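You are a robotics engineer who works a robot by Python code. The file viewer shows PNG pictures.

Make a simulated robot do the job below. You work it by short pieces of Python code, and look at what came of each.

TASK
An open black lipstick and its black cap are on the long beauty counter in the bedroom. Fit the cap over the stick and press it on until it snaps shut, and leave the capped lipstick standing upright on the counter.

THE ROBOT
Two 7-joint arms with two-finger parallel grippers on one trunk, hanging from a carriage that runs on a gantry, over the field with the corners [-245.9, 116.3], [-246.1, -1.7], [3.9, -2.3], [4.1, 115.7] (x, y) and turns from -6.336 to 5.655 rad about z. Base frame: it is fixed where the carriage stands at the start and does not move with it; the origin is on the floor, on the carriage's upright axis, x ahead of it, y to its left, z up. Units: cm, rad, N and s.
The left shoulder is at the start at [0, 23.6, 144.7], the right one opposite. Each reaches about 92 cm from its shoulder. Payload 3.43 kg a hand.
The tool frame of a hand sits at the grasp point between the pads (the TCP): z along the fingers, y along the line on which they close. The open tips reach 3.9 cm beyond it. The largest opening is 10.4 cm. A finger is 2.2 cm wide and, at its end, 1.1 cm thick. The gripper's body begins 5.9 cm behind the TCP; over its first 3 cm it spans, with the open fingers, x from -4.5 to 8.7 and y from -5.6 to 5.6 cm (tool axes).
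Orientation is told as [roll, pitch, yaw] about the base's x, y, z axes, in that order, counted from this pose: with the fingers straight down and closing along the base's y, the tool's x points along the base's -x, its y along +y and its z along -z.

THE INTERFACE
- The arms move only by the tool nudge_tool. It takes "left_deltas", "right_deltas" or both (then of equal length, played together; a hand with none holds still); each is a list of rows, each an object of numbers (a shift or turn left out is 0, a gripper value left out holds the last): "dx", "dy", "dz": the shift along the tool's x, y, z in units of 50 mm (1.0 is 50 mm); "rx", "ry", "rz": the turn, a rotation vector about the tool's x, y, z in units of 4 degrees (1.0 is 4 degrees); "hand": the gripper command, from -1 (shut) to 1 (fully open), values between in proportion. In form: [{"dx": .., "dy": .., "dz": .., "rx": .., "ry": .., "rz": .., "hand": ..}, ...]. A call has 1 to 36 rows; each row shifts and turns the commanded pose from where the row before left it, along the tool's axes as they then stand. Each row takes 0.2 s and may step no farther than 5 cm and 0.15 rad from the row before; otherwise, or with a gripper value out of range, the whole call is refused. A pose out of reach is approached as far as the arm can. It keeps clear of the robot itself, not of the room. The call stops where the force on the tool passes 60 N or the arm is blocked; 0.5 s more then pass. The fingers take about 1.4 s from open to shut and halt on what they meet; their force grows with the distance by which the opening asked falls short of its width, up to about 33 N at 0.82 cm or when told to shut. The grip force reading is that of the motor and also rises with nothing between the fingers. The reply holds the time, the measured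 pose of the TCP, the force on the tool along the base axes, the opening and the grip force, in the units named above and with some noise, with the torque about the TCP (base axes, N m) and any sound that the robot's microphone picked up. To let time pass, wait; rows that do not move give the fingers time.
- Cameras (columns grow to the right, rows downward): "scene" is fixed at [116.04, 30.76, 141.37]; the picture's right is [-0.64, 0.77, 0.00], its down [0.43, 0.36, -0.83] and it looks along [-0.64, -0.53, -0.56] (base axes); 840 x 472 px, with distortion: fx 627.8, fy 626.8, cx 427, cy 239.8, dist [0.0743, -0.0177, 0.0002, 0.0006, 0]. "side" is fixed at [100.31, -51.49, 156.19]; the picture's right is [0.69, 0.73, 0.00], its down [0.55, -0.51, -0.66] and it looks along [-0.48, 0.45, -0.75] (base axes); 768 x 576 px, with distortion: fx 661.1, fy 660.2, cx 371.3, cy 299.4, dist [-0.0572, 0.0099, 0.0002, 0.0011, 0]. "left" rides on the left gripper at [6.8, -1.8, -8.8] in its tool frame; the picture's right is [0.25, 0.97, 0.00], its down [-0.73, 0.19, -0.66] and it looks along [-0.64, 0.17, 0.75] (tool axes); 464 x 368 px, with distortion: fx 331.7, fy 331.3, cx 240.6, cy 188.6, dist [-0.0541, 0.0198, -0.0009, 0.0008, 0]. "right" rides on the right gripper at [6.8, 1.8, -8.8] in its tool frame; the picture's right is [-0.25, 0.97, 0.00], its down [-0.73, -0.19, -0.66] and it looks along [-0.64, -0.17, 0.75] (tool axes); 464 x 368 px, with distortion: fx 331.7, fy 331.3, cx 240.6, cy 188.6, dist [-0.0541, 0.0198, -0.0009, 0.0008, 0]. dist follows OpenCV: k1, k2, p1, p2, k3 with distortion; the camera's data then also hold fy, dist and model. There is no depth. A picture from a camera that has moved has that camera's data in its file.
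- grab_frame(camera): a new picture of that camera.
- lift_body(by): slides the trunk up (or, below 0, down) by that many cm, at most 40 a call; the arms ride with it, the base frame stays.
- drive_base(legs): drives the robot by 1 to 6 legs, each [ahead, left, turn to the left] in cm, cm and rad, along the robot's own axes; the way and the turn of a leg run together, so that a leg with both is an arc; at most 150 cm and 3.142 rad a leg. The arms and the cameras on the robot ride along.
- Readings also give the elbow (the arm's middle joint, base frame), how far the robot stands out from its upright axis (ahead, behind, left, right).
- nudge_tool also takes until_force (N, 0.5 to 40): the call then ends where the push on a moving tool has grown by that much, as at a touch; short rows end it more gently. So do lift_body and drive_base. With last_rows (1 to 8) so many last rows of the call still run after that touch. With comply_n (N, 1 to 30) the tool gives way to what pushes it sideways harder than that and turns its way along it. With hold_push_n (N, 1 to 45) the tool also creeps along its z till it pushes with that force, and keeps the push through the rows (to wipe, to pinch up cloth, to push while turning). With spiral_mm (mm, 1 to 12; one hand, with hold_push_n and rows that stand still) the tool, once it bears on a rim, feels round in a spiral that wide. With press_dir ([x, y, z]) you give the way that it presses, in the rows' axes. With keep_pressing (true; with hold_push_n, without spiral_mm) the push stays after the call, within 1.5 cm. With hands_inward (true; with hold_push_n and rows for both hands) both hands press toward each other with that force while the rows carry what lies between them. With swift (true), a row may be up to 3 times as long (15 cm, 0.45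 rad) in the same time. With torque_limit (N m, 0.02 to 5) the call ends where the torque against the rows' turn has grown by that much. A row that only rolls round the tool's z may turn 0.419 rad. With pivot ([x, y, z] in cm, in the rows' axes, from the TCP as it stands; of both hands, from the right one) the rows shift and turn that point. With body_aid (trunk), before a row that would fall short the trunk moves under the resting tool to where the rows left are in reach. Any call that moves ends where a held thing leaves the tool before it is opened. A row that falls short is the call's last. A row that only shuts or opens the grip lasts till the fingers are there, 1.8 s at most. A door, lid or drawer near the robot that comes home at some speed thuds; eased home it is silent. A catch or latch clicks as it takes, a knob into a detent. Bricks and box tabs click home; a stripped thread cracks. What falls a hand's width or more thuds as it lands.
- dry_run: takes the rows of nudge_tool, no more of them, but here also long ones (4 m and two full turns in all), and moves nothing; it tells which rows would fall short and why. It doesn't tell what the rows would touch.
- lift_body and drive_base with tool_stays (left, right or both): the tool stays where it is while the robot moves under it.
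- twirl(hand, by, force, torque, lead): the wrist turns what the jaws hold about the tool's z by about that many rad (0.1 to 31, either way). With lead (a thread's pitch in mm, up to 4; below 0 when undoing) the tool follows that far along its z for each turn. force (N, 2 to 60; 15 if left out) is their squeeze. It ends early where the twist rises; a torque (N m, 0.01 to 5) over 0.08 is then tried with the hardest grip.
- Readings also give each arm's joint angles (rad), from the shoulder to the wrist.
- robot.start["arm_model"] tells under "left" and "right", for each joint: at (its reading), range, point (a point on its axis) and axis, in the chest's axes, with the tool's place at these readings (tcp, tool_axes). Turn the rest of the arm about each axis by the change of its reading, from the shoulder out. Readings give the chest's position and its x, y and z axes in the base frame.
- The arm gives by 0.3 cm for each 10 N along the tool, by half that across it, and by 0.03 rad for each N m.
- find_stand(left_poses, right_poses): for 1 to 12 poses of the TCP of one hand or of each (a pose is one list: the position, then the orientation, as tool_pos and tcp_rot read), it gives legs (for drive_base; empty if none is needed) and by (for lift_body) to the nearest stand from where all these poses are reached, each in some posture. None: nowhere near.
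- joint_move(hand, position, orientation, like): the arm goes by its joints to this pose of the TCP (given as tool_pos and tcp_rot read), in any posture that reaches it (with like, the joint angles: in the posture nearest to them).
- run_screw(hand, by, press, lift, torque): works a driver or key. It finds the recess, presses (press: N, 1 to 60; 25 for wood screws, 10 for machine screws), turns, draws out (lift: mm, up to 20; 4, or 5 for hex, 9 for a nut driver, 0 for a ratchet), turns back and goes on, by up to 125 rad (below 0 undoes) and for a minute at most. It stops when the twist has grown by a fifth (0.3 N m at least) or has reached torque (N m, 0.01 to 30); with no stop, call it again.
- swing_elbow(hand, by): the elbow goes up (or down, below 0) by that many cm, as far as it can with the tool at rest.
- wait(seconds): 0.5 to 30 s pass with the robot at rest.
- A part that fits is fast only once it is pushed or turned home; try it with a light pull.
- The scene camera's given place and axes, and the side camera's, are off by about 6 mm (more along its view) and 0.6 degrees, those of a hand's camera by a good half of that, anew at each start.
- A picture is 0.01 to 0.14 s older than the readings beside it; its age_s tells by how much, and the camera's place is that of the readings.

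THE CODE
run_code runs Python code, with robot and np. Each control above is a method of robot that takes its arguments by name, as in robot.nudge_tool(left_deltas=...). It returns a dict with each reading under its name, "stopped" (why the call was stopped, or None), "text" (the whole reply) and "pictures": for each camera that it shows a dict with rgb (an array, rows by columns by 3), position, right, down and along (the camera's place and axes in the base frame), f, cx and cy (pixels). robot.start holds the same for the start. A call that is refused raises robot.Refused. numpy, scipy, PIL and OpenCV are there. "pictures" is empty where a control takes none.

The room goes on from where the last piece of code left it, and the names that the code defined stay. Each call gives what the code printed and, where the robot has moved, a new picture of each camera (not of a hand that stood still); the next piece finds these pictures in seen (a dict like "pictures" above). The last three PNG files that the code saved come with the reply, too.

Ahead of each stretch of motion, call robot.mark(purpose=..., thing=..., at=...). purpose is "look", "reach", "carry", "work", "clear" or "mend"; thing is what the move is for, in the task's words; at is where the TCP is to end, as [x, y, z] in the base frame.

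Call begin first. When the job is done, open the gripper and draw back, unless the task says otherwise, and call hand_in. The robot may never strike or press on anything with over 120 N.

Request:
begin()

```text
The code runs in /workdir/runs/start0.
clock: 0.0
left_tool_pos: [54.05, 9.74, 112.25]
left_tcp_rot: [0.001, -0.001, 0.0]
left_wrist_force: [0.8, 0.0, 0.1]
left_moment: [0.02, 0.02, 0.01]
left_grip_width: 10.39
left_finger_force: 0.1
left_joint angles: [-0.251, 0.574, -0.003, 1.48, 1.88, 2.824, 2.131]
left_elbow: [20.08, 18.44, 119.77]
right_tool_pos: [41.67, -32.01, 105.33]
right_tcp_rot: [-0.001, -0.001, 0.001]
right_wrist_force: [0.2, 0.6, -0.4]
right_moment: [0.02, -0.03, -0.02]
right_grip_width: 10.39
right_finger_force: 0.0
right_joint angles: [0.199, -0.127, 0.456, 1.669, 2.026, 2.66, 1.827]
right_elbow: [6.54, -24.97, 114.73]
trunk travel left (down, up): [-54.0, 10.0]
robot x, y, heading: [0.18, 0.2, 0.006]
stands out: [60.4, 9.5, 32.2, 38.6]
chest position: [0.01, 0.1, 144.68]
chest axes: [[1.0, 0.0, 0.0], [0.0, 1.0, 0.0], [0.0, 0.0, 1.0]]
at 0 s; pictures: scene, right, left, side
```

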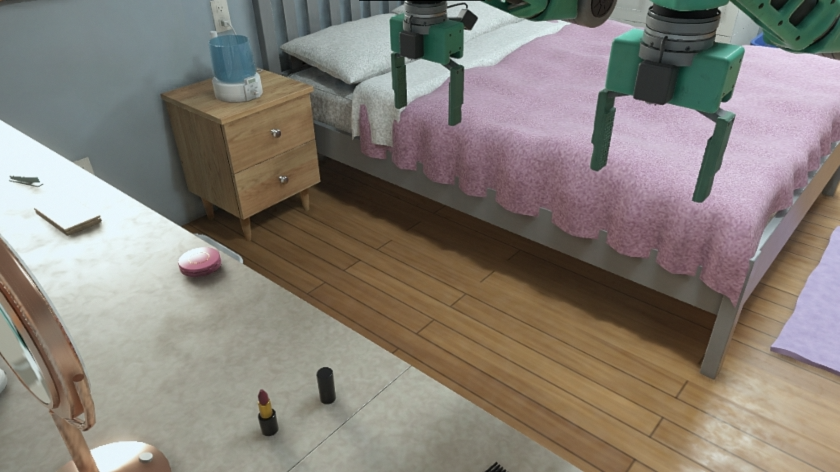

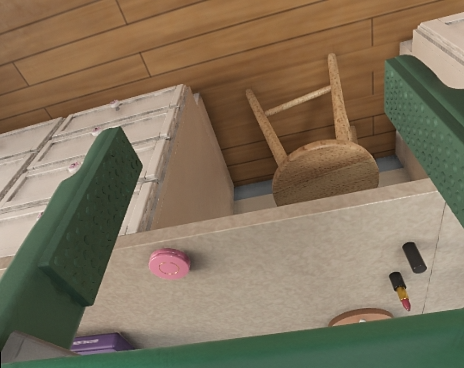

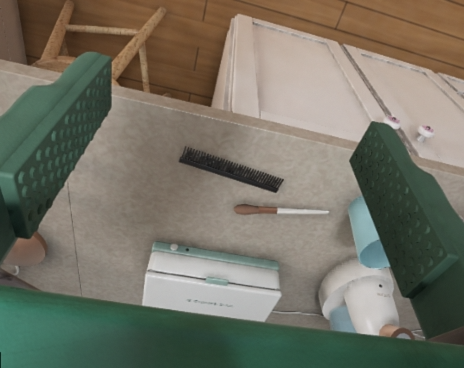

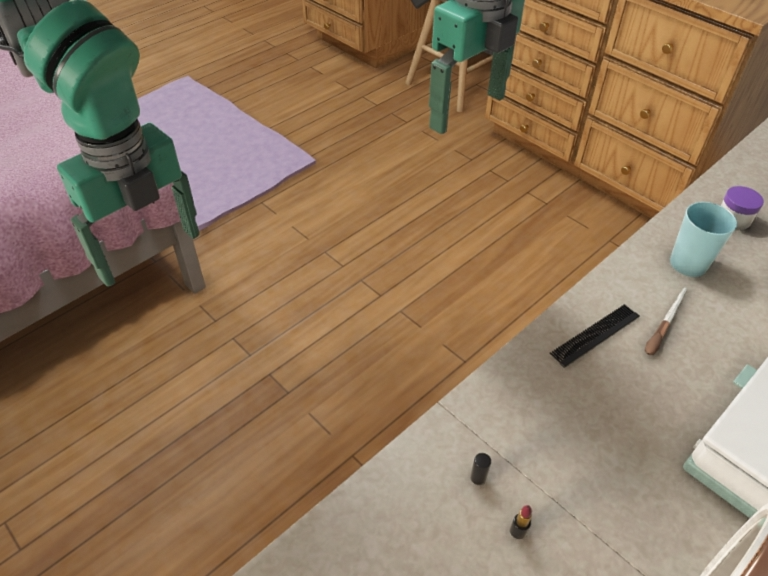

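```python
import cv2, json
from PIL import Image
S=robot.start
print({k:(v if k not in('pictures','text') else None) for k,v in S.items()})
P=S['pictures']
for k,p in P.items():
    print(k,{a:(b if a!='rgb' else b.shape) for a,b in p.items()})
def crop(p,x0,y0,x1,y1,s,name):
    im=cv2.resize(p['rgb'][y0:y1,x0:x1],None,fx=s,fy=s,interpolation=cv2.INTER_CUBIC)
    Image.fromarray(im).save(name)
crop(P['scene'],240,350,360,450,8,'a.png')
crop(P['side'],450,440,560,550,8,'b.png')
crop(P['right'],370,230,450,320,8,'c.png')
```

```text
{'stopped': None, 'text': None, 'clock': 0.0, 'left_tool_pos': [54.05, 9.74, 112.25], 'left_tcp_rot': [0.001, -0.001, 0.0], 'left_wrist_force': [0.8, 0.0, 0.1], 'left_moment': [0.02, 0.02, 0.01], 'left_grip_width': 10.39, 'left_finger_force': 0.1, 'left_joint angles': [-0.251, 0.574, -0.003, 1.48, 1.88, 2.824, 2.131], 'left_elbow': [20.08, 18.44, 119.77], 'right_tool_pos': [41.67, -32.01, 105.33], 'right_tcp_rot': [-0.001, -0.001, 0.001], 'right_wrist_force': [0.2, 0.6, -0.4], 'right_moment': [0.02, -0.03, -0.02], 'right_grip_width': 10.39, 'right_finger_force': 0.0, 'right_joint angles': [0.199, -0.127, 0.456, 1.669, 2.026, 2.66, 1.827], 'right_elbow': [6.54, -24.97, 114.73], 'trunk travel left (down, up)': [-54.0, 10.0], 'robot x, y, heading': [0.18, 0.2, 0.006], 'stands out': [60.4, 9.5, 32.2, 38.6], 'chest position': [0.01, 0.1, 144.68], 'chest axes': [[1.0, 0.0, 0.0], [0.0, 1.0, 0.0], [0.0, 0.0, 1.0]], 'pictures': None, 'arm_model': {'left': {'at': [-0.25063, 0.57509, -0.00349, 1.47986, 1.88042, 2.82429, 2.13105], 'range': [[-1.8675, 1.8675], [-1.15192, 2.16421], [-0.45379, 1.65806], [0.03491, 2.56563], [-2.86234, 2.86234], [-2.86234, 2.86234], [-3.00197, 3.00197]], 'point': [[0.0, 23.59, 10.28], [0.0, 23.59, 0.0], [8.52, 21.41, -13.57],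 [20.05, 18.46, -25.14], [32.08, 15.38, -22.89], [54.08, 9.75, -11.05], [54.08, 9.75, -18.05]], 'axis': [[0.0, 0.0, 1.0], [-0.248, -0.9688, 0.0], [-0.248, -0.9688, 0.0], [-0.248, -0.9688, 0.0], [-0.859, 0.2199, -0.4623], [-0.7336, 0.4602, 0.5001], [-0.0001, 0.0001, 1.0]], 'slides': [False, False, False, False, False, False, False], 'tcp': [54.08, 9.75, -32.5], 'tool_axes': [[-1.0, 0.0001, -0.0001], [0.0001, 1.0, -0.0001], [0.0001, -0.0001, -1.0]]}, 'right': {'at': [0.19932, -0.12654, 0.45588, 1.66906, 2.02685, 2.66058, 1.82753], 'range': [[-1.8675, 1.8675], [-1.15192, 2.16421], [-0.45379, 1.65806], [0.03491, 2.56563], [-2.86234, 2.86234], [-2.86234, 2.86234], [-3.00197, 3.00197]], 'point': [[0.0, -23.59, 10.28], [0.0, -23.59, 0.0], [-2.0, -23.19, -16.04], [6.61, -24.92, -30.13], [18.88, -27.4, -28.54], [41.72, -32.02, -17.92], [41.72, -32.02, -24.92]], 'axis': [[0.0, 0.0, -1.0], [-0.1979, -0.9802, 0.0], [-0.1979, -0.9802, 0.0], [-0.1979, -0.9802, 0.0], [0.8919, -0.1801, 0.4147], [0.8377, 0.2199, -0.5], [0.0002, 0.0001, -1.0]], 'slides': [False, False, False, False, False, False, False], 'tcp': [41.73, -32.01, -39.37], 'tool_axes': [[-1.0, 0.0001, -0.0002], [0.0001, 1.0, 0.0001], [0.0002, 0.0001, -1.0]]}}}
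scene {'position': array([116.04,  30.76, 141.37]), 'right': array([-0.6414,  0.7672,  0.    ]), 'down': array([ 0.4305,  0.3599, -0.8277]), 'along': array([-0.635 , -0.5309, -0.5611]), 'f': 627.8, 'cx': 427.0, 'cy': 239.8, 'fy': 626.8, 'dist': array([ 0.0743, -0.0177,  0.0002,  0.0006,  0.    ]), 'model': 'radial', 'age_s': 0.021, 'rgb': (472, 840, 3)}
right {'position': array([ 34.87, -30.36, 114.19]), 'right': array([2.526e-01, 9.676e-01, 4.000e-04]), 'down': array([ 0.7292, -0.1907,  0.6572]), 'along': array([ 0.636 , -0.1657, -0.7538]), 'f': 331.7, 'cx': 240.6, 'cy': 188.6, 'fy': 331.3, 'dist': array([-0.0541,  0.0198, -0.0009,  0.0008,  0.    ]), 'model': 'radial', 'age_s': 0.041, 'rgb': (368, 464, 3)}
left {'position': array([ 47.25,   7.91, 120.89]), 'right': array([-2.517e-01,  9.678e-01,  4.000e-04]), 'down': array([0.7303, 0.1897, 0.6563]), 'along': array([ 0.6351,  0.1654, -0.7545]), 'f': 331.7, 'cx': 240.6, 'cy': 188.6, 'fy': 331.3, 'dist': array([-0.0541,  0.0198, -0.0009,  0.0008,  0.    ]), 'model': 'radial', 'age_s': 0.038, 'rgb': (368, 464, 3)}
side {'position': array([100.31, -51.49, 156.19]), 'right': array([0.6862, 0.7274, 0.    ]), 'down': array([ 0.545 , -0.5141, -0.6623]), 'along': array([-0.4818,  0.4545, -0.7492]), 'f': 661.1, 'cx': 371.3, 'cy': 299.4, 'fy': 660.2, 'dist': array([-0.0572,  0.0099,  0.0002,  0.0011,  0.    ]), 'model': 'radial', 'age_s': 0.039, 'rgb': (576, 768, 3)}
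at 0 s; pictures: a.png, b.png, c.png
```

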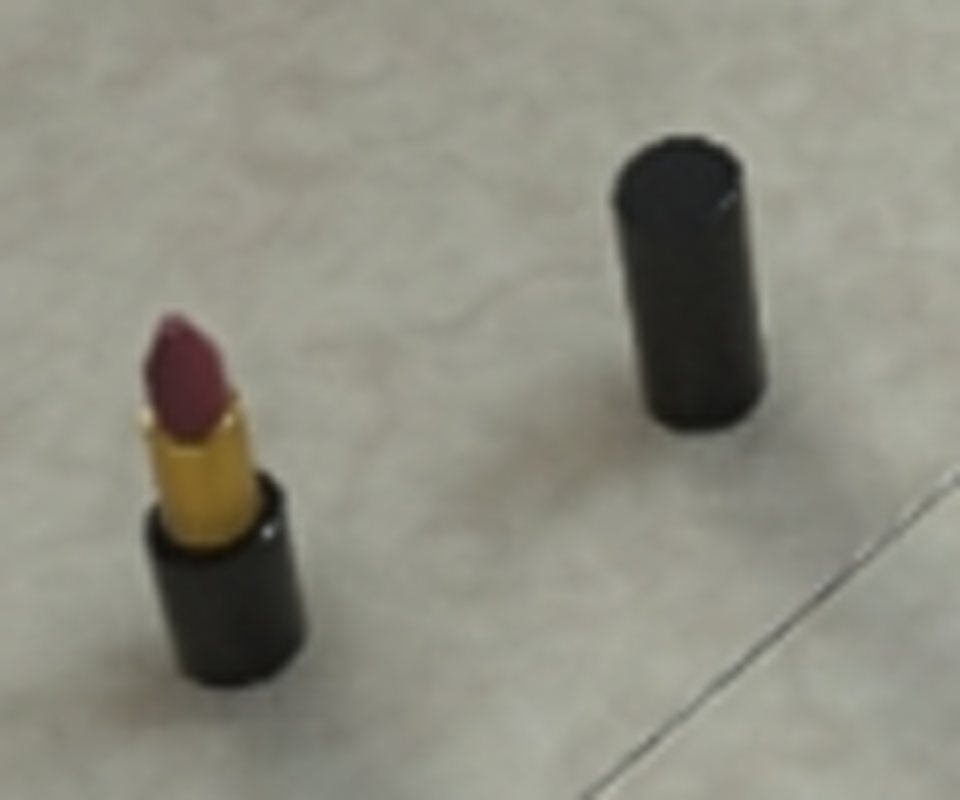

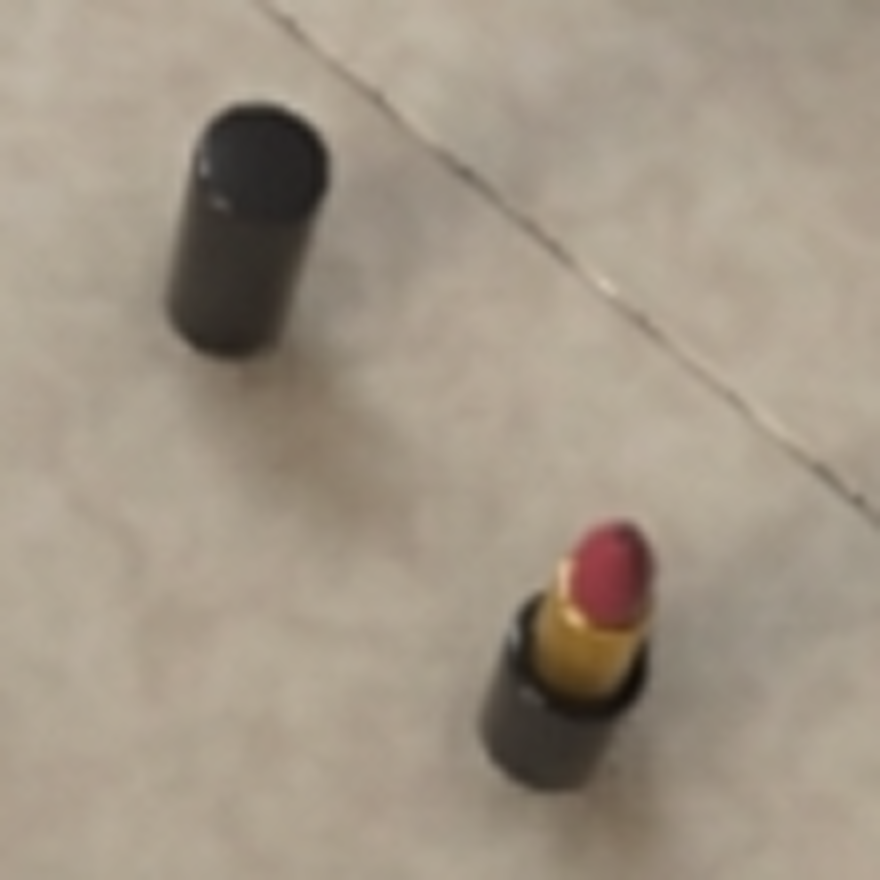

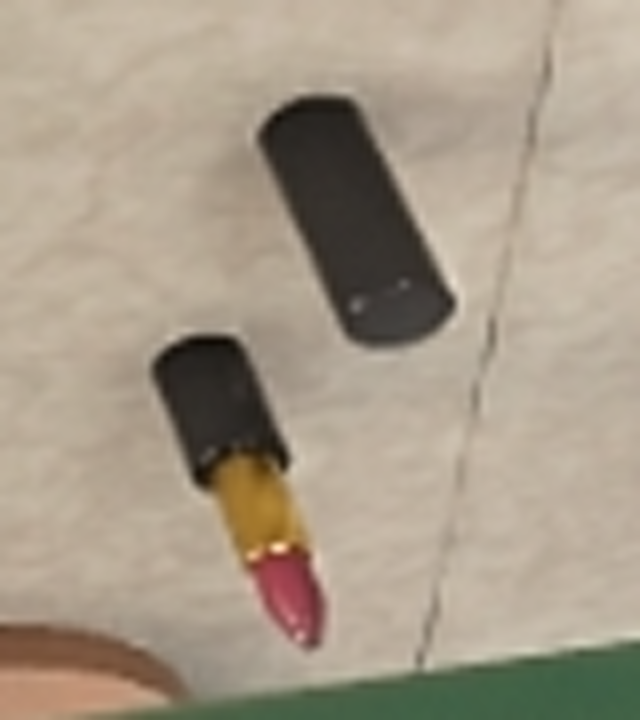

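```python
from scipy.optimize import least_squares
from scipy.spatial.transform import Rotation as Rot
def KD(p): return np.array([[p['f'],0,p['cx']],[0,p['fy'],p['cy']],[0,0,1.]]),np.array(p['dist'],float)
def Rm(p):
    M=np.array([p['right'],p['down'],p['along']],float)
    u,s,vt=np.linalg.svd(M); return u@vt
def ray(p,uv):
    K,D=KD(p); n=cv2.undistortPoints(np.array([[uv]],float),K,D)[0,0]
    d=Rm(p).T@np.array([n[0],n[1],1]); return np.array(p['position'],float),d/np.linalg.norm(d)
def proj(p,X):
    K,D=KD(p); X=np.atleast_2d(X).astype(float)
    c=(X-p['position'])@Rm(p).T
    return cv2.projectPoints(c,np.zeros(3),np.zeros(3),K,D)[0][:,0]
def tri(obs):
    A=np.zeros((3,3));b=np.zeros(3)
    for p,uv in obs:
        o,d=ray(p,uv);M=np.eye(3)-np.outer(d,d);A+=M;b+=M@o
    X=np.linalg.solve(A,b)
    return X.round(2),[(proj(p,X)[0]-uv).round(1) for p,uv in obs]
def onz(p,uv,z):
    o,d=ray(p,uv);return o+d*(z-o[2])/d[2]
def c2(x0,y0,s,u,v): return (x0+(u+.5)/s-.5,y0+(v+.5)/s-.5)
a=lambda u,v:(P['scene'],c2(240,350,8,u,v)); b=lambda u,v:(P['side'],c2(450,440,8,u,v)); c=lambda u,v:(P['right'],c2(370,230,8,u,v))
for n,o in dict(captop=[a(679,186),b(262,162),c(400,315)],capbot=[a(704,385),b(227,302),c(310,130)],
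   tip=[a(175,315),b(622,527),c(310,645)],basebot=[a(240,632),b(548,728),c(198,366)],basetop=[a(215,515),b(578,655),c(242,465)]).items():
    print(n,tri(o),tri(o[:2]))
print('pink',tri([(P['scene'],(199,258)),(P['right'],(169,266))]))
print('seam edge',tri([(P['scene'],(410,367)),(P['side'],(439,404))]))
print('brush tip',tri([(P['left'],(329,212)),(P['side'],(686,289))]))
```

```text
captop (array([ 81.92, -14.9 ,  84.26]), [array([-3.8, -2.5]), array([ 5.1, -4.7]), array([-3.4, -4.1])]) (array([ 81.41, -15.15,  83.07]), [array([-1.2,  1. ]), array([-0.8, -1.4])])
capbot (array([ 81.96, -14.92,  79.76]), [array([-4., -2.]), array([ 4.8, -4.7]), array([-3. , -3.6])]) (array([ 81.43, -15.18,  78.53]), [array([-1.5,  1.2]), array([-0.9, -1.7])])
tip (array([ 89.63, -16.78,  86.65]), [array([-4.5, -2.9]), array([ 5. , -5.2]), array([-2.9, -4.3])]) (array([ 89.23, -17.03,  85.48]), [array([-1.6,  1.1]), array([-1. , -1.7])])
basebot (array([ 89.76, -16.74,  79.87]), [array([-5.1, -2.3]), array([ 4.7, -5.4]), array([-2.5, -3.7])]) (array([ 89.32, -17.  ,  78.57]), [array([-2.1,  1.5]), array([-1.3, -2.2])])
basetop (array([ 89.72, -16.72,  82.45]), [array([-4.7, -2.3]), array([ 4.8, -5.5]), array([-2.8, -3.7])]) (array([ 89.32, -17.  ,  81.23]), [array([-1.9,  1.4]), array([-1.2, -2. ])])
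pink (array([ 75.47, -52.64,  81.12]), [array([-3.6, -3.6]), array([ 3.1, -4.1])])
seam edge (array([ 70.47, -10.62,  78.39]), [array([-1.3,  1.2]), array([-0.8, -1.6])])
brush tip (array([83.63, 33.53, 79.15]), [array([-0.6, -0.8]), array([ 0.9, -0.7])])
at 0 s; pictures: none, as the robot has not moved
```

```python
for pitch in (0,-0.3,-0.5):
  for yaw in (0,0.5,-0.5):
    poses=[[81.7,-15,95,0,pitch,yaw],[81.7,-15,85,0,pitch,yaw],[89.6,-16.8,94,0,pitch,yaw],[89.6,-16.8,87,0,pitch,yaw]]
    r=robot.find_stand(right_poses=poses)
    print(pitch,yaw,r.get('text') if isinstance(r,dict) else r)
for n,uv in dict(mbase=(118,468),mbase_r=(171,470),).items(): print(n,onz(P['scene'],uv,80))
print(onz(P['right'],(362,309),81))
print('mirror', [onz(P['side'],(702,575),z).round(1) for z in (100,105,110,115)],[onz(P['side'],(766,508),z).round(1) for z in (100,105,110,115)])
for uv in [(95,415),(60,320),(0,235)]:
    print([onz(P['scene'],uv,z).round(1) for z in (95,100,105,110,115)])
print('bed leg',onz(P['scene'],(708,375),0),onz(P['side'],(195,290),0))
print('drawers',onz(P['side'],(490,130),0),onz(P['side'],(650,222),0))
print('edge',onz(P['side'],(236,574),78.6),onz(P['side'],(766,122),78.6))
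```

```text
0 0 legs: [[3.89, -1.95, 0.0], [0.0, 0.0, 1.571]]
by: -30.0
0 0.5 legs: [[3.89, -1.95, 0.0], [0.0, 0.0, 1.571]]
by: -30.0
0 -0.5 legs: [[3.89, -1.95, 0.0], [0.0, 0.0, 1.571]]
by: -30.0
-0.3 0 legs: [[3.89, -1.95, 0.0], [0.0, 0.0, 1.047]]
by: -30.0
-0.3 0.5 legs: [[3.89, -1.95, 0.0], [0.0, 0.0, 1.047]]
by: -30.0
-0.3 -0.5 legs: [[3.89, 0.07, 0.0], [0.0, 0.0, 1.047]]
by: -30.0
-0.5 0 legs: [[3.89, 0.07, 0.0], [0.0, 0.0, 1.047]]
by: -30.0
-0.5 0.5 legs: [[3.89, -1.95, 0.0], [0.0, 0.0, 1.047]]
by: -30.0
-0.5 -0.5 legs: [[3.89, 0.07, 0.0], [0.0, 0.0, 1.047]]
by: -30.0
mbase [103.59153225 -24.62186036  80.        ]
mbase_r [100.0833704  -19.82719683  80.        ]
[ 99.67391865 -22.39366527  81.        ]
mirror [array([105.8, -18.4, 100. ]), array([105.3, -21.4, 105. ]), array([104.9, -24.3, 110. ]), array([104.4, -27.3, 115. ])] [array([106.9,  -8.8, 100. ]), array([106.4, -12.6, 105. ]), array([105.8, -16.4, 110. ]), array([105.2, -20.2, 115. ])]
[array([105.1, -18.1,  95. ]), array([106.3, -12.8, 100. ]), array([107.5,  -7.6, 105. ]), array([108.6,  -2.3, 110. ]), array([109.8,   3. , 115. ])]
[array([101.1, -33.7,  95. ]), array([102.7, -26.8, 100. ]), array([104.3, -19.8, 105. ]), array([105.9, -12.9, 110. ]), array([107.5,  -5.9, 115. ])]
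[array([ 98.2, -56.3,  95. ]), array([100.1, -46.9, 100. ]), array([102. , -37.5, 105. ]), array([103.9, -28.1, 110. ]), array([105.9, -18.7, 115. ])]
bed leg [-42.46655193   8.27058634   0.        ] [-41.89441317   4.86466993   0.        ]
drawers [-34.33973224 142.50382941   0.        ] [ 41.09149259 140.60380738   0.        ]
edge [ 70.52703623 -44.91912684  78.6       ] [71.18047653 90.76426574 78.6       ]
at 0 s; pictures: scene, side
```

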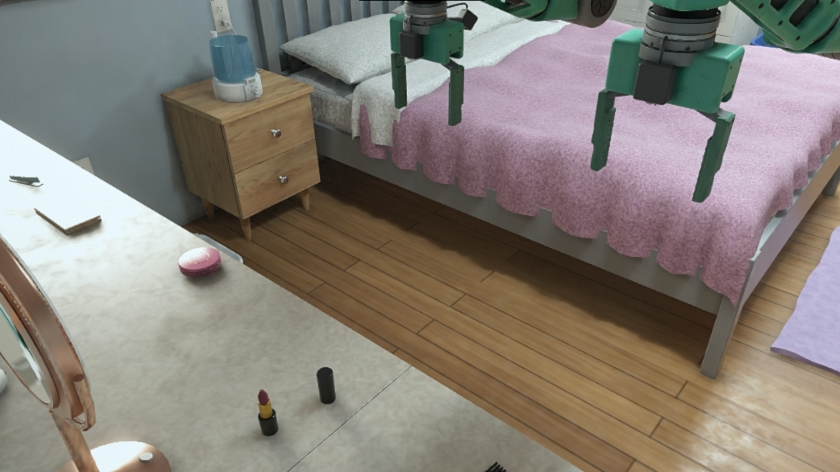

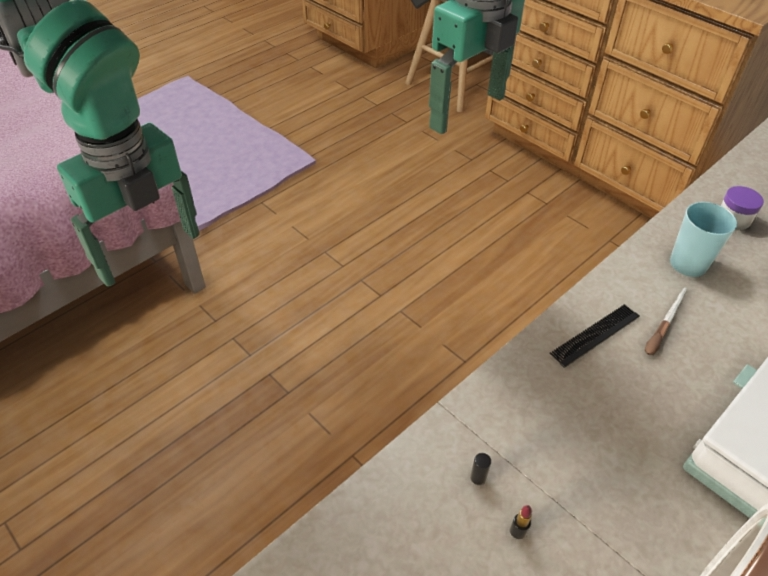

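```python
def grab(cam,n=6):
    ps=[robot.grab_frame(camera=cam) for _ in range(n)]
    qs=[r['pictures'][cam] for r in ps]
    p=dict(qs[-1])
    p['rgbf']=np.mean([q['rgb'].astype(float) for q in qs],0); p['rgb']=p['rgbf'].round().astype(np.uint8)
    for k in('position','right','down','along'): p[k]=np.mean([q[k] for q in qs],0)
    p['pstd']=np.std([q['position'] for q in qs],0)
    p['raw']=ps[-1]
    if 'right_tool_pos' in ps[0]:
        p['tcp']=np.mean([r['right_tool_pos'] for r in ps],0);p['rot']=np.mean([r['right_tcp_rot'] for r in ps],0)
    return p
G0={k:grab(k,8) for k in('scene','side','right')}
print(G0['right']['raw']['text'],G0['right']['pstd'],G0['right']['position'])
M=S['arm_model']['right']
def fk(q,M=M):
    R=np.eye(3);t=np.zeros(3);pts=[]
    for i in range(7):
        ax=np.array(M['axis'][i]);ax=ax/np.linalg.norm(ax);p=np.array(M['point'][i])
        pts.append(R@p+t)
        Ri=Rot.from_rotvec(ax*(q[i]-M['at'][i])).as_matrix()
        t=R@(p-Ri@p)+t;R=R@Ri
    return R@np.array(M['tcp'])+t,R@np.array(M['tool_axes']).T,np.array(pts)
R0=np.diag([-1.,1,-1]);lo,hi=np.array(M['range']).T
def ik(X,Rt,chest,th,q0):
    Rc=Rot.from_euler('z',th).as_matrix();x=Rc.T@(np.array(X)-chest);Rr=Rc.T@Rt
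    def f(q):
        p,R,_=fk(q);return np.r_[p-x,30*Rot.from_matrix(R@Rr.T).as_rotvec(),0.05*(q-q0)]
    s=least_squares(f,np.clip(q0,lo+1e-3,hi-1e-3),bounds=(lo,hi))
    return s.x,np.linalg.norm(s.fun[:6]),Rc@fk(s.x)[2][3]+chest
q=np.array(M['at'])
for X,ch,th in [((55,-26,104),(0,0,144.7),0),((63,-23,103),(0,0,144.7),0),((63,-23,103),(0,0,130),0),((63,-23,103),(0,0,118),0),((63,-23,103),(2,-1,118),.65),((63,-23,103),(3.7,-1.8,118),1.3),((63,-23,103),(3.7,-1.8,144.7),1.3),((81.7,-15,93),(3.7,-1.8,118),1.3),((81.7,-15,85),(3.7,-1.8,118),1.3),((89.6,-16.8,93),(3.7,-1.8,118),1.3),((89.6,-16.8,86.5),(3.7,-1.8,118),1.3),((89.6,-16.8,86.5),(3.7,0,118),1.2)]:
    q,e,el=ik(X,R0,np.array(ch),th,q);print(X,ch,th,q.round(2),round(e,2),el.round(0))
```

```text
taken [0.00000000e+00 7.10542736e-15 2.84217094e-14] [ 34.87 -30.36 114.19]
(55, -26, 104) (0, 0, 144.7) 0 [0.04 0.35 0.25 1.25 2.26 2.36 2.21] 0.0 [ 18. -24. 118.]
(63, -23, 103) (0, 0, 144.7) 0 [-0.01  0.74  0.07  0.87  2.45  2.06  2.45] 0.0 [ 25. -23. 124.]
(63, -23, 103) (0, 0, 130) 0 [-0.01  0.7   0.43  0.82  2.12  2.54  2.13] 0.0 [ 27. -23. 114.]
(63, -23, 103) (0, 0, 118) 0 [-0.01  0.8   0.78  0.46  1.91  2.79  1.92] 0.0 [ 28. -23. 111.]
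(63, -23, 103) (2, -1, 118) 0.65 [ 0.72 -0.16  1.66  0.64  1.84  2.86  1.78] 4.3 [ 30. -21. 105.]
(63, -23, 103) (3.7, -1.8, 118) 1.3 [ 1.69 -0.7   1.66  1.28  1.84  2.86  1.46] 6.97 [ 31. -10.  99.]
(63, -23, 103) (3.7, -1.8, 144.7) 1.3 [ 1.69 -0.62  1.14  1.28  2.32  2.27  1.93] 0.0 [ 28.  -9. 119.]
(81.7, -15, 93) (3.7, -1.8, 118) 1.3 [1.42 0.2  1.16 0.63 2.04 2.65 1.92] 0.0 [ 46. -11. 102.]
(81.7, -15, 85) (3.7, -1.8, 118) 1.3 [1.42 0.15 0.98 0.75 2.23 2.4  2.1 ] 0.0 [ 45. -10.  99.]
(89.6, -16.8, 93) (3.7, -1.8, 118) 1.3 [1.44 0.68 0.73 0.47 2.23 2.4  2.09] 0.0 [ 53. -12. 107.]
(89.6, -16.8, 86.5) (3.7, -1.8, 118) 1.3 [1.44 0.64 0.62 0.53 2.34 2.24 2.21] 0.0 [ 52. -12. 104.]
(89.6, -16.8, 86.5) (3.7, 0, 118) 1.2 [1.33 0.68 0.58 0.5  2.36 2.21 2.23] 0.0 [ 52. -12. 104.]
at 0 s; pictures: none, as the robot has not moved
```

```python
from scipy.spatial import ConvexHull
from scipy.ndimage import map_coordinates
TH=np.linspace(0,2*np.pi,72,endpoint=False)
def circ(x,y,z,r): return np.c_[x+r*np.cos(TH),y+r*np.sin(TH),np.full(len(TH),z)]
def hull(p,pts):
    u=proj(p,pts);return u[ConvexHull(u).vertices]
def cyl(x,y,z0,z1,r): return np.r_[circ(x,y,z0,r),circ(x,y,z1,r)]
def sd(H,E):
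    d=np.roll(H,-1,0)-H;n=np.c_[d[:,1],-d[:,0]];n/=np.linalg.norm(n,axis=1)[:,None]
    return (E@n.T-(H*n).sum(1)).max(1)
def edges(p,H,w=3,step=1.,excl=None,minc=35,ch=None):
    g=p['rgbf'].mean(2) if ch is None else p['rgbf'][...,ch]
    C=np.r_[H,H[:1]];L=np.r_[0,np.cumsum(np.linalg.norm(np.diff(C,axis=0),axis=1))]
    s=np.arange(0,L[-1],step);pt=np.c_[np.interp(s,L,C[:,0]),np.interp(s,L,C[:,1])]
    t=np.roll(pt,-1,0)-np.roll(pt,1,0);n=np.c_[t[:,1],-t[:,0]];n/=np.linalg.norm(n,axis=1)[:,None]
    o=np.arange(-w,w+.01,.1);out=[]
    for a_,b_ in zip(pt,n):
        if excl is not None and excl(a_): continue
        q=a_+o[:,None]*b_;v=map_coordinates(g,[q[:,1],q[:,0]],order=1)
        l,h=v[:6].mean(),v[-6:].mean()
        if h-l<minc: continue
        m=(l+h)/2;i=np.where((v[:-1]<m)&(v[1:]>=m))[0]
        if len(i)!=1: continue
        i=i[0];out.append(a_+(o[i]+.1*(m-v[i])/(v[i+1]-v[i]))*b_)
    return np.array(out).reshape(-1,2)
def adj(p,d):
    q=dict(p);R=Rm(p);q['position']=np.array(p['position'])+R.T@d[:3]
    R2=Rot.from_rotvec(d[3:]).as_matrix()@R;q['right'],q['down'],q['along']=R2;return q
# initial bundle from clicks
cams=['scene','side','right'];sig={'scene':[.5,.5,.8,.008,.008,.008],'side':[.5,.5,.8,.008,.008,.008],'right':[.25,.25,.35,.005,.005,.005]}
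clk=dict(captop=[a(679,186),b(262,162),c(400,315)],capbot=[a(704,385),b(227,302),c(310,130)],tip=[a(175,315),b(622,527),c(310,645)],basebot=[a(240,632),b(548,728),c(198,366)],basetop=[a(215,515),b(578,655),c(242,465)])
def f(v):
    cx,cy,lx,ly,z,hc,hb,ht=v[:8];D=v[8:].reshape(3,6)
    X=dict(captop=(cx,cy,z+hc),capbot=(cx,cy,z),tip=(lx,ly,z+ht),basebot=(lx,ly,z),basetop=(lx,ly,z+hb));r=[]
    for i,k in enumerate(cams):
        q=adj(G0[k],D[i]);r+=list(D[i]/sig[k])
        for n in X: r+=list((proj(q,X[n])[0]-clk[n][i][1])/.5)
    return r
s=least_squares(f,np.r_[81.7,-15,89.6,-16.8,79,4.5,2.6,6.8,np.zeros(18)],x_scale='jac');print(s.x[:8].round(2),s.x[8:].reshape(3,6).round(3))
v=np.r_[s.x[:7],1.0,1.0,s.x[8:]];ht=s.x[7]
for it in range(3):
    cx,cy,lx,ly,z,hc,hb,rc,rb=v[:9];D=v[9:].reshape(3,6);E0={}
    for i,k in enumerate(cams):
        q=adj(G0[k],D[i]);Hs=hull(q,cyl(lx,ly,z+hb,z+ht,.8))
        E0[k]=(edges(q,hull(q,cyl(cx,cy,z,z+hc,rc))),edges(q,hull(q,cyl(lx,ly,z,z+hb,rb)),excl=lambda u:sd(Hs,u[None])[0]<3))
    def f(v):
        cx,cy,lx,ly,z,hc,hb,rc,rb=v[:9];D=v[9:].reshape(3,6);r=[]
        for i,k in enumerate(cams):
            q=adj(G0[k],D[i]);r+=[D[i]/sig[k],sd(hull(q,cyl(cx,cy,z,z+hc,rc)),E0[k][0])/.5,sd(hull(q,cyl(lx,ly,z,z+hb,rb)),E0[k][1])/.5]
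        return np.concatenate(r)
    s=least_squares(f,v,x_scale='jac');v=s.x
print(v[:9].round(3),np.sqrt(np.diag(np.linalg.inv(s.jac.T@s.jac)))[:9].round(3),v[9:].reshape(3,6).round(3),np.std(s.fun)*.5)
V0=v.copy()
def overlay(q,Hs,Es,box,s,name=None):
    x0,y0,x1,y1=box
    im=cv2.resize(q['rgb'][y0:y1,x0:x1],None,fx=s,fy=s,interpolation=cv2.INTER_CUBIC).copy()
    T=lambda u:(((u-[x0,y0]+.5)*s-.5)*16).round().astype(np.int32)
    for H in Hs: cv2.polylines(im,[T(H)],True,(0,255,255),1,cv2.LINE_AA,4)
    for E in Es:
        for u in T(E): cv2.circle(im,tuple(int(w) for w in u),20,(255,0,0),-1,cv2.LINE_AA,4)
    if name: Image.fromarray(im).save(name)
    return im
cx,cy,lx,ly,z,hc,hb,rc,rb=v[:9];D=v[9:].reshape(3,6)
for i,(k,box) in enumerate(zip(cams,[(240,350,360,450),(450,440,560,550),(370,230,450,320)])):
    q=adj(G0[k],D[i]);overlay(q,[hull(q,cyl(cx,cy,z,z+hc,rc)),hull(q,cyl(lx,ly,z,z+hb,rb)),hull(q,cyl(lx,ly,z+hb,z+4.8,.78))],E0[k],box,8,'abc'[i]+'.png')
```

```text
[ 81.57 -15.    89.31 -16.82  80.43   4.44   2.59   6.75] [[-0.12  -0.365 -0.301 -0.008  0.002 -0.002]
 [ 0.399 -0.218  0.28  -0.01  -0.001 -0.002]
 [-0.077 -0.075  0.153 -0.003  0.002  0.   ]]
[ 81.258 -15.167  89.    -16.988  80.753   4.566  37.842   0.961   0.876] [0.349 0.282 0.377 0.284 0.455 0.046 2.538 0.008 0.008] [[-0.313 -0.666 -0.235 -0.008 -0.005 -0.017]
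 [ 0.924 -0.257  0.425 -0.01   0.011  0.006]
 [-0.133 -0.156  0.156  0.     0.001 -0.003]] 0.6120775564088207
at 0 s; pictures: a.png, b.png, c.png
```

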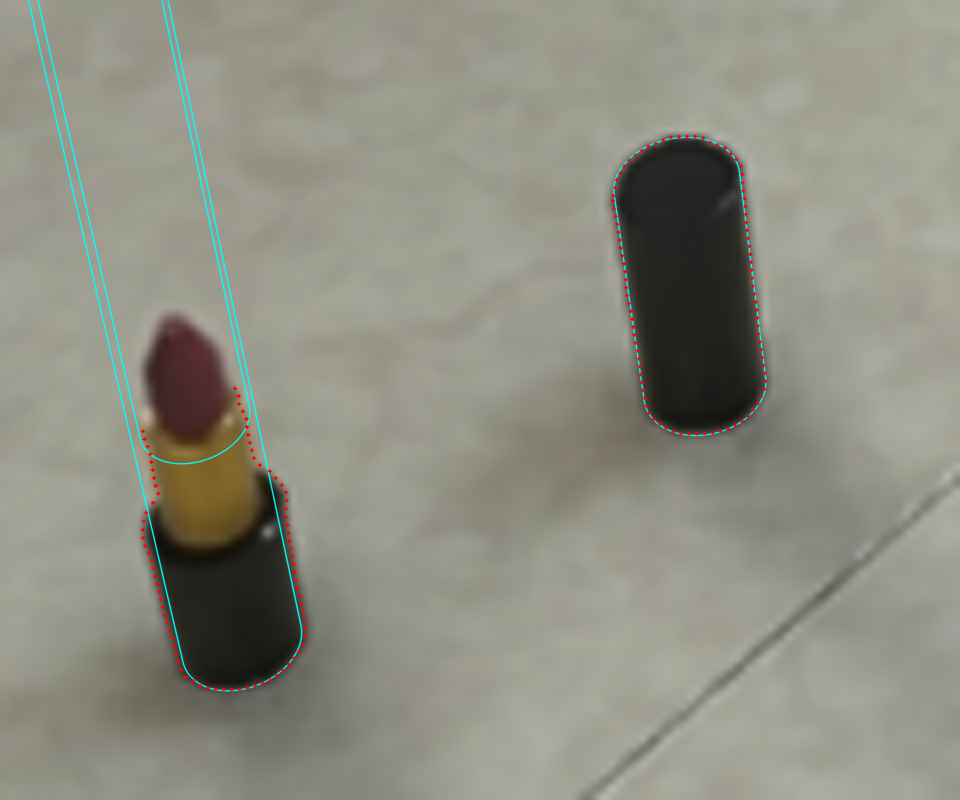

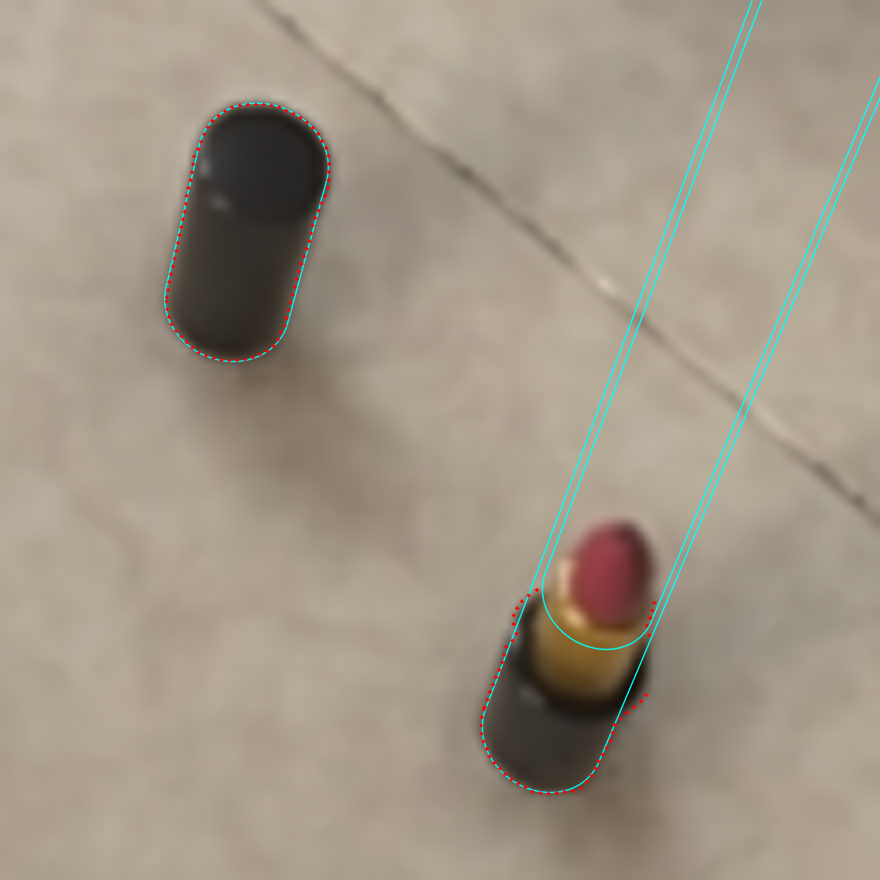

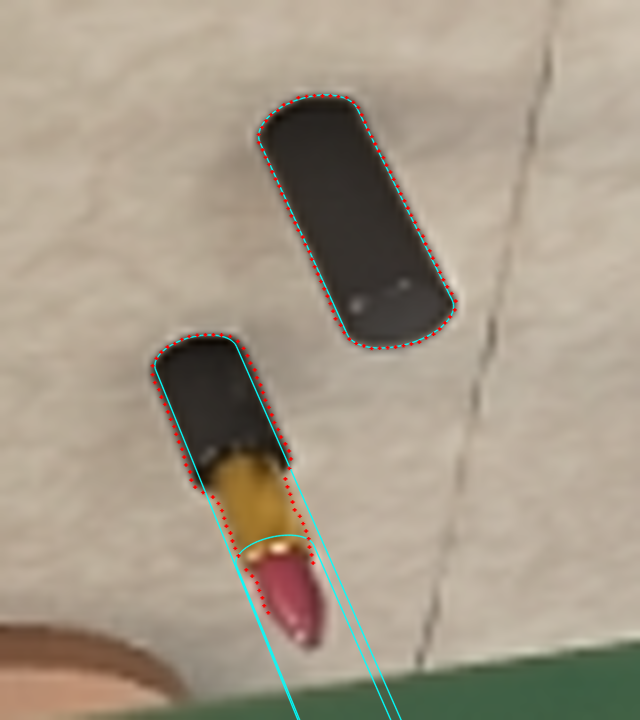

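```python
v=np.r_[81.57,-15,89.31,-16.82,80.43,4.5,2.6,.96,.96,[-0.12,-0.365,-0.301,-0.008,0.002,-0.002,0.399,-0.218,0.28,-0.01,-0.001,-0.002,-0.077,-0.075,0.153,-0.003,0.002,0.]]
for it in range(4):
    cx,cy,lx,ly,z,hc,hb,rc,rb=v[:9];D=v[9:].reshape(3,6);E0={}
    for i,k in enumerate(cams):
        q=adj(G0[k],D[i]);Hs=hull(q,cyl(lx,ly,z+hb,z+ht,.8))
        E0[k]=(edges(q,hull(q,cyl(cx,cy,z,z+hc,rc))),edges(q,hull(q,cyl(lx,ly,z,z+hb,rb)),excl=lambda u:sd(Hs,u[None])[0]<3))
    def f(v):
        cx,cy,lx,ly,z,hc,hb,rc,rb=v[:9];D=v[9:].reshape(3,6);r=[[(hb-2.6)/.03]]
        for i,k in enumerate(cams):
            q=adj(G0[k],D[i]);r+=[D[i]/sig[k],sd(hull(q,cyl(cx,cy,z,z+hc,rc)),E0[k][0])/.5,sd(hull(q,cyl(lx,ly,z,z+hb,rb)),E0[k][1])/.5]
        return np.concatenate(r)
    s=least_squares(f,v,x_scale='jac');v=s.x
print(v[:9].round(3),np.sqrt(np.diag(np.linalg.inv(s.jac.T@s.jac)))[:9].round(3),v[9:].reshape(3,6).round(3),np.std(s.fun)*.5)
V0=v.copy()
def Rtool(rot): return Rot.from_euler('xyz',rot).as_matrix()@R0
def mkrows(p0,Ra,pts,Rs=None,hands=None):
    rows=[];p=np.array(p0,float);R=Ra
    for i,x in enumerate(pts):
        d=R.T@(np.array(x)-p)/5;Rn=R if Rs is None else Rs[i]
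        w=np.degrees(Rot.from_matrix(R.T@Rn).as_rotvec())/4
        row=dict(dx=d[0],dy=d[1],dz=d[2],rx=w[0],ry=w[1],rz=w[2]);row={k:float(u) for k,u in row.items()}
        if hands is not None and hands[i] is not None: row['hand']=float(hands[i])
        rows.append(row);p=np.array(x,float);R=Rn
    return rows
def ease(n): t=np.arange(1,n+1)/n; return t*t*(3-2*t)
def line(p0,p1,n): return [np.array(p0)+(np.array(p1)-np.array(p0))*e for e in ease(n)]
hand=lambda w:w/10.4*2-1
for tgt in [(64,-22.5,104),(65,-22,105),(66,-22,105)]:
    print(robot.dry_run(right_deltas=mkrows(S['right_tool_pos'],R0,line(S['right_tool_pos'],tgt,10)))['text'])
q=np.array(M['at'])
for X,ch,th in [((64,-22.5,104),(0,0,144.7),0),((64,-22.5,104),(1.8,0,144.7),.6),((64,-22.5,104),(3.6,0,144.7),1.2),((64,-22.5,104),(3.6,0,132),1.2),((64,-22.5,104),(3.6,0,124),1.2),((62,-23.5,98),(0,0,144.7),0),((62,-23.5,98),(3.6,0,144.7),1.2),((62,-23.5,98),(3.6,0,124),1.2),((70,-20,97),(3.6,0,124),1.2),((81.5,-15,93),(3.6,0,124),1.2),((81.5,-15,86),(3.6,0,124),1.2),((89.3,-16.8,94),(3.6,0,124),1.2),((89.3,-16.8,88),(3.6,0,124),1.2)]:
    q,e,el=ik(X,R0,np.array(ch),th,q);print(X,ch,th,q.round(2),round(e,2),el.round(0))
```

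```text
[ 81.364 -15.267  89.156 -17.056  80.456   4.571   2.6     0.97    0.957] [0.365 0.287 0.395 0.291 0.463 0.046 0.03  0.008 0.011] [[-0.002 -0.637 -0.472 -0.008  0.002 -0.008]
 [ 0.203 -0.369 -0.122 -0.008  0.003  0.005]
 [-0.032 -0.105  0.412 -0.001  0.004 -0.   ]] 0.17117249350168828
every row is in reach
every row is in reach
every row is in reach
(64, -22.5, 104) (0, 0, 144.7) 0 [-0.02  0.79  0.06  0.82  2.45  2.05  2.47] 0.0 [ 26. -23. 126.]
(64, -22.5, 104) (1.8, 0, 144.7) 0.6 [0.66 0.1  0.38 1.45 2.17 2.49 2.1 ] 0.0 [ 27. -20. 116.]
(64, -22.5, 104) (3.6, 0, 144.7) 1.2 [ 1.55 -0.22  0.51  1.68  2.1   2.58  1.75] 0.0 [ 30. -10. 114.]
(64, -22.5, 104) (3.6, 0, 132) 1.2 [ 1.55 -0.59  1.46  1.19  1.84  2.86  1.5 ] 0.0 [ 31. -11. 111.]
(64, -22.5, 104) (3.6, 0, 124) 1.2 [ 1.55 -0.64  1.66  1.12  1.84  2.86  1.5 ] 3.5 [ 31. -11. 106.]
(62, -23.5, 98) (0, 0, 144.7) 0 [-0.    0.59  0.42  0.49  2.57  1.81  2.57] 0.0 [ 25. -24. 126.]
(62, -23.5, 98) (3.6, 0, 144.7) 1.2 [ 1.59 -0.47  0.81  1.41  2.37  2.18  1.98] 0.0 [ 27.  -9. 116.]
(62, -23.5, 98) (3.6, 0, 124) 1.2 [ 1.59 -0.74  1.66  1.13  1.87  2.84  1.48] 0.0 [ 30. -10. 105.]
(70, -20, 97) (3.6, 0, 124) 1.2 [ 1.45 -0.34  1.43  0.96  1.9   2.8   1.65] 0.0 [ 36. -11. 105.]
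(81.5, -15, 93) (3.6, 0, 124) 1.2 [1.32 0.21 0.94 0.77 2.17 2.49 2.05] 0.0 [ 45. -11. 105.]
(81.5, -15, 86) (3.6, 0, 124) 1.2 [1.32 0.2  0.79 0.81 2.32 2.27 2.21] 0.0 [ 44. -11. 102.]
(89.3, -16.8, 94) (3.6, 0, 124) 1.2 [1.33 0.68 0.59 0.53 2.32 2.27 2.19] 0.0 [ 52. -12. 110.]
(89.3, -16.8, 88) (3.6, 0, 124) 1.2 [1.33 0.68 0.48 0.55 2.42 2.1  2.29] 0.0 [ 52. -12. 108.]
at 0 s; pictures: scene, side
```

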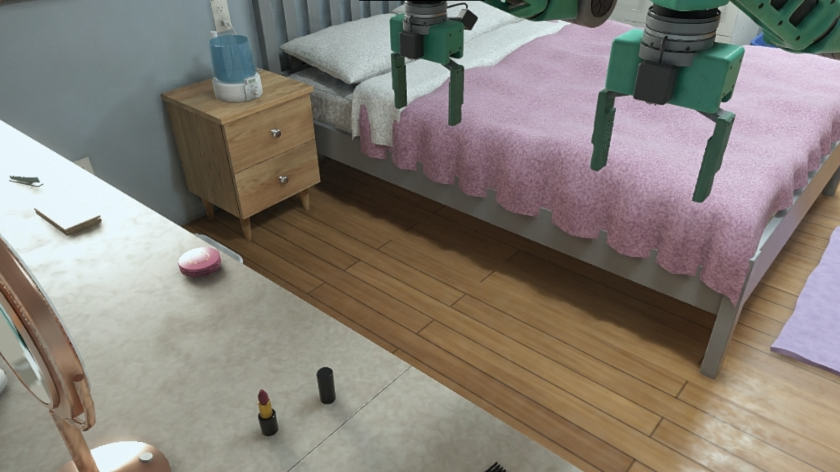

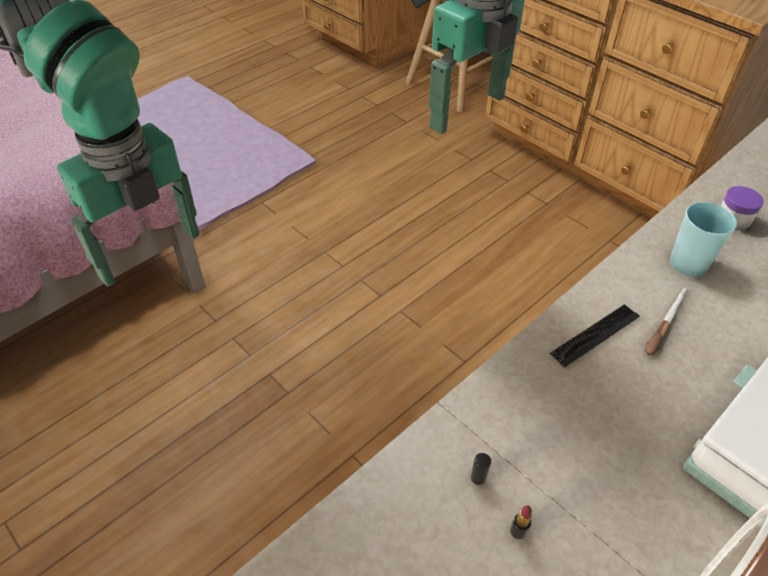

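```python
robot.mark(purpose="reach",thing="black cap",at=[81.4,-15.3,86.4])
r=robot.nudge_tool(right_deltas=mkrows(S['right_tool_pos'],R0,line(S['right_tool_pos'],(63,-23,101),10),hands=[hand(5.0)]*10))
print(r['text'])
th=1.25;V=np.array([[np.sin(th),-(1-np.cos(th))],[1-np.cos(th),np.sin(th)]])/th
al=np.linalg.solve(V,[3.4,-.5])
if not r['stopped']:
    r=robot.drive_base(legs=[[float(al[0]),float(al[1]),th]],tool_stays='right');print(r['text'])
```

```text
clock: 2.5
left_tool_pos: [54.06, 9.74, 112.24]
left_tcp_rot: [0.001, -0.001, 0.0]
left_wrist_force: [0.2, -0.5, -0.9]
left_moment: [0.01, 0.01, 0.01]
left_grip_width: 10.39
left_finger_force: 0.0
left_joint angles: [-0.251, 0.574, -0.003, 1.48, 1.881, 2.824, 2.131]
left_elbow: [20.01, 18.37, 119.39]
right_tool_pos: [62.97, -23.05, 100.99]
right_tcp_rot: [-0.001, 0.005, -0.001]
right_wrist_force: [0.2, 0.0, 0.0]
right_moment: [-0.02, -0.01, 0.02]
right_grip_width: 5.04
right_finger_force: 0.0
right_joint angles: [-0.01, 0.77, 0.016, 0.834, 2.485, 1.991, 2.496]
right_elbow: [25.62, -23.05, 124.31]
right joints allow a turn about the tool's z of: [0.524, -5.585]
trunk travel left (down, up): [-54.0, 10.0]
robot x, y, heading: [0.18, 0.2, 0.006]
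stands out: [69.4, 9.4, 32.2, 30.7]
chest position: [0.01, 0.1, 144.68]
chest axes: [[1.0, 0.0, 0.0001], [0.0, 1.0, 0.0], [-0.0001, 0.0, 1.0]]
clock: 12.9
left_tool_pos: [11.74, 53.82, 112.25]
left_tcp_rot: [0.0, -0.001, 1.238]
left_wrist_force: [0.0, -0.1, 0.0]
left_moment: [-0.02, -0.02, 0.01]
left_grip_width: 10.39
left_finger_force: 0.0
left_joint angles: [-0.251, 0.574, -0.003, 1.48, 1.881, 2.824, 2.131]
left_elbow: [-7.61, 24.54, 119.59]
right_tool_pos: [62.82, -23.69, 101.04]
right_tcp_rot: [0.002, 0.0, -0.008]
right_wrist_force: [0.5, 0.0, 0.0]
right_moment: [-0.04, 0.01, 0.01]
right_grip_width: 5.04
right_finger_force: 0.0
right_joint angles: [1.635, -0.194, 0.37, 1.731, 2.192, 2.457, 1.803]
right_elbow: [28.89, -9.32, 113.62]
trunk travel left (down, up): [-54.0, 10.0]
robot x, y, heading: [3.44, -0.46, 1.241]
stands out: [60.4, 9.4, 32.2, 70.0]
chest position: [3.38, -0.44, 144.68]
chest axes: [[0.3258, 0.9454, 0.0], [-0.9454, 0.3258, 0.0], [0.0, 0.0, 1.0]]
at 13 s; pictures: scene, right, left, side
```

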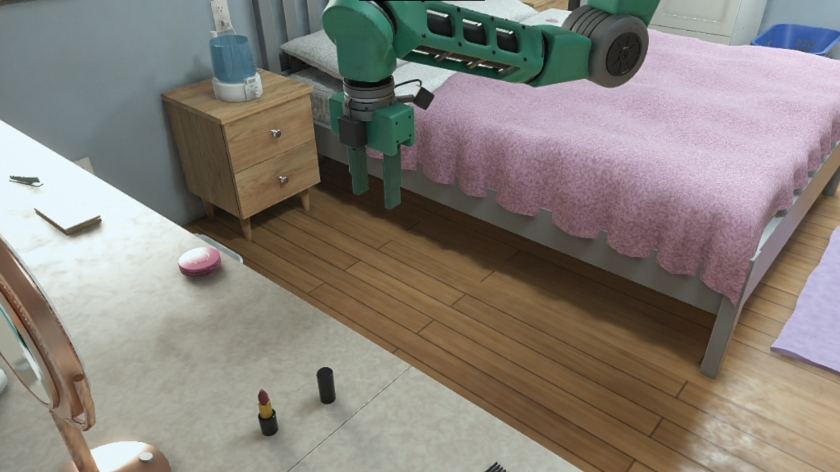

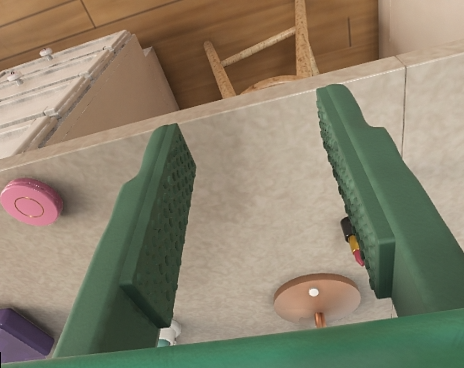

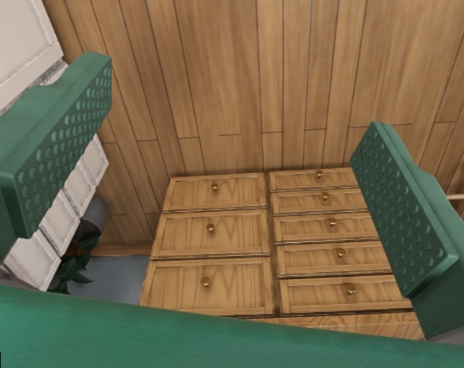

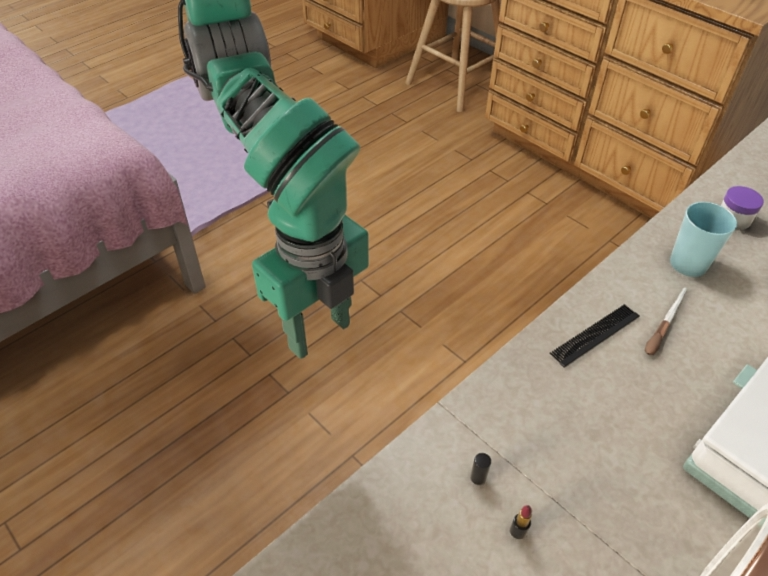

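```python
G1={'right':grab('right',6)};G1['r']=r
def go(r,tgt,n,Rt=R0,hands=None,pts=None,**kw):
    p0=np.array(r['right_tool_pos']);Ra=Rtool(r['right_tcp_rot'])
    if pts is None: pts=line(p0,tgt,n)
    n=len(pts)
    if Rt is None: Rs=None
    else:
        w=Rot.from_matrix(Ra.T@Rt).as_rotvec();Rs=[Ra@Rot.from_rotvec(w*e).as_matrix() for e in ease(n)]
    return robot.nudge_tool(right_deltas=mkrows(p0,Ra,pts,Rs,hands),**kw)
def show(r): print('\n'.join(l for l in r['text'].split('\n') if not l.startswith(('left_','chest ax','stands','robot x'))),'| stopped:',r['stopped'])
robot.mark(purpose="reach",thing="black cap",at=[81.4,-15.3,86.4])
r=go(r,(80.5,-15.6,93),9);show(r)
if not r['stopped']:
    r=robot.lift_body(by=-22,tool_stays='right');show(r)
G2={k:grab(k,6) for k in cams};G2['r']=r
```

```text
clock: 15.2
right_tool_pos: [80.38, -15.71, 92.83]
right_tcp_rot: [0.0, 0.002, -0.001]
right_wrist_force: [-0.4, 0.4, -0.7]
right_moment: [-0.01, -0.01, 0.0]
right_grip_width: 5.04
right_finger_force: 0.0
right_joint angles: [1.375, 0.417, 0.08, 1.089, 2.512, 1.937, 2.379]
right_elbow: [43.21, -10.79, 117.48]
right joints allow a turn about the tool's z of: [0.524, -5.411]
trunk travel left (down, up): [-54.0, 10.0]
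chest position: [3.38, -0.44, 144.68] | stopped: None
clock: 19.0
right_tool_pos: [80.35, -15.71, 92.88]
right_tcp_rot: [0.0, 0.002, -0.001]
right_wrist_force: [0.5, -0.2, 0.1]
right_moment: [0.0, -0.02, -0.01]
right_grip_width: 5.04
right_finger_force: 0.0
right_joint angles: [1.375, 0.328, 0.56, 1.164, 1.874, 2.831, 1.74]
right_elbow: [45.53, -11.2, 100.26]
trunk travel left (down, up): [-32.0, 32.0]
chest position: [3.31, -0.5, 122.83] | stopped: None
at 19 s; pictures: scene, right, left, side
```

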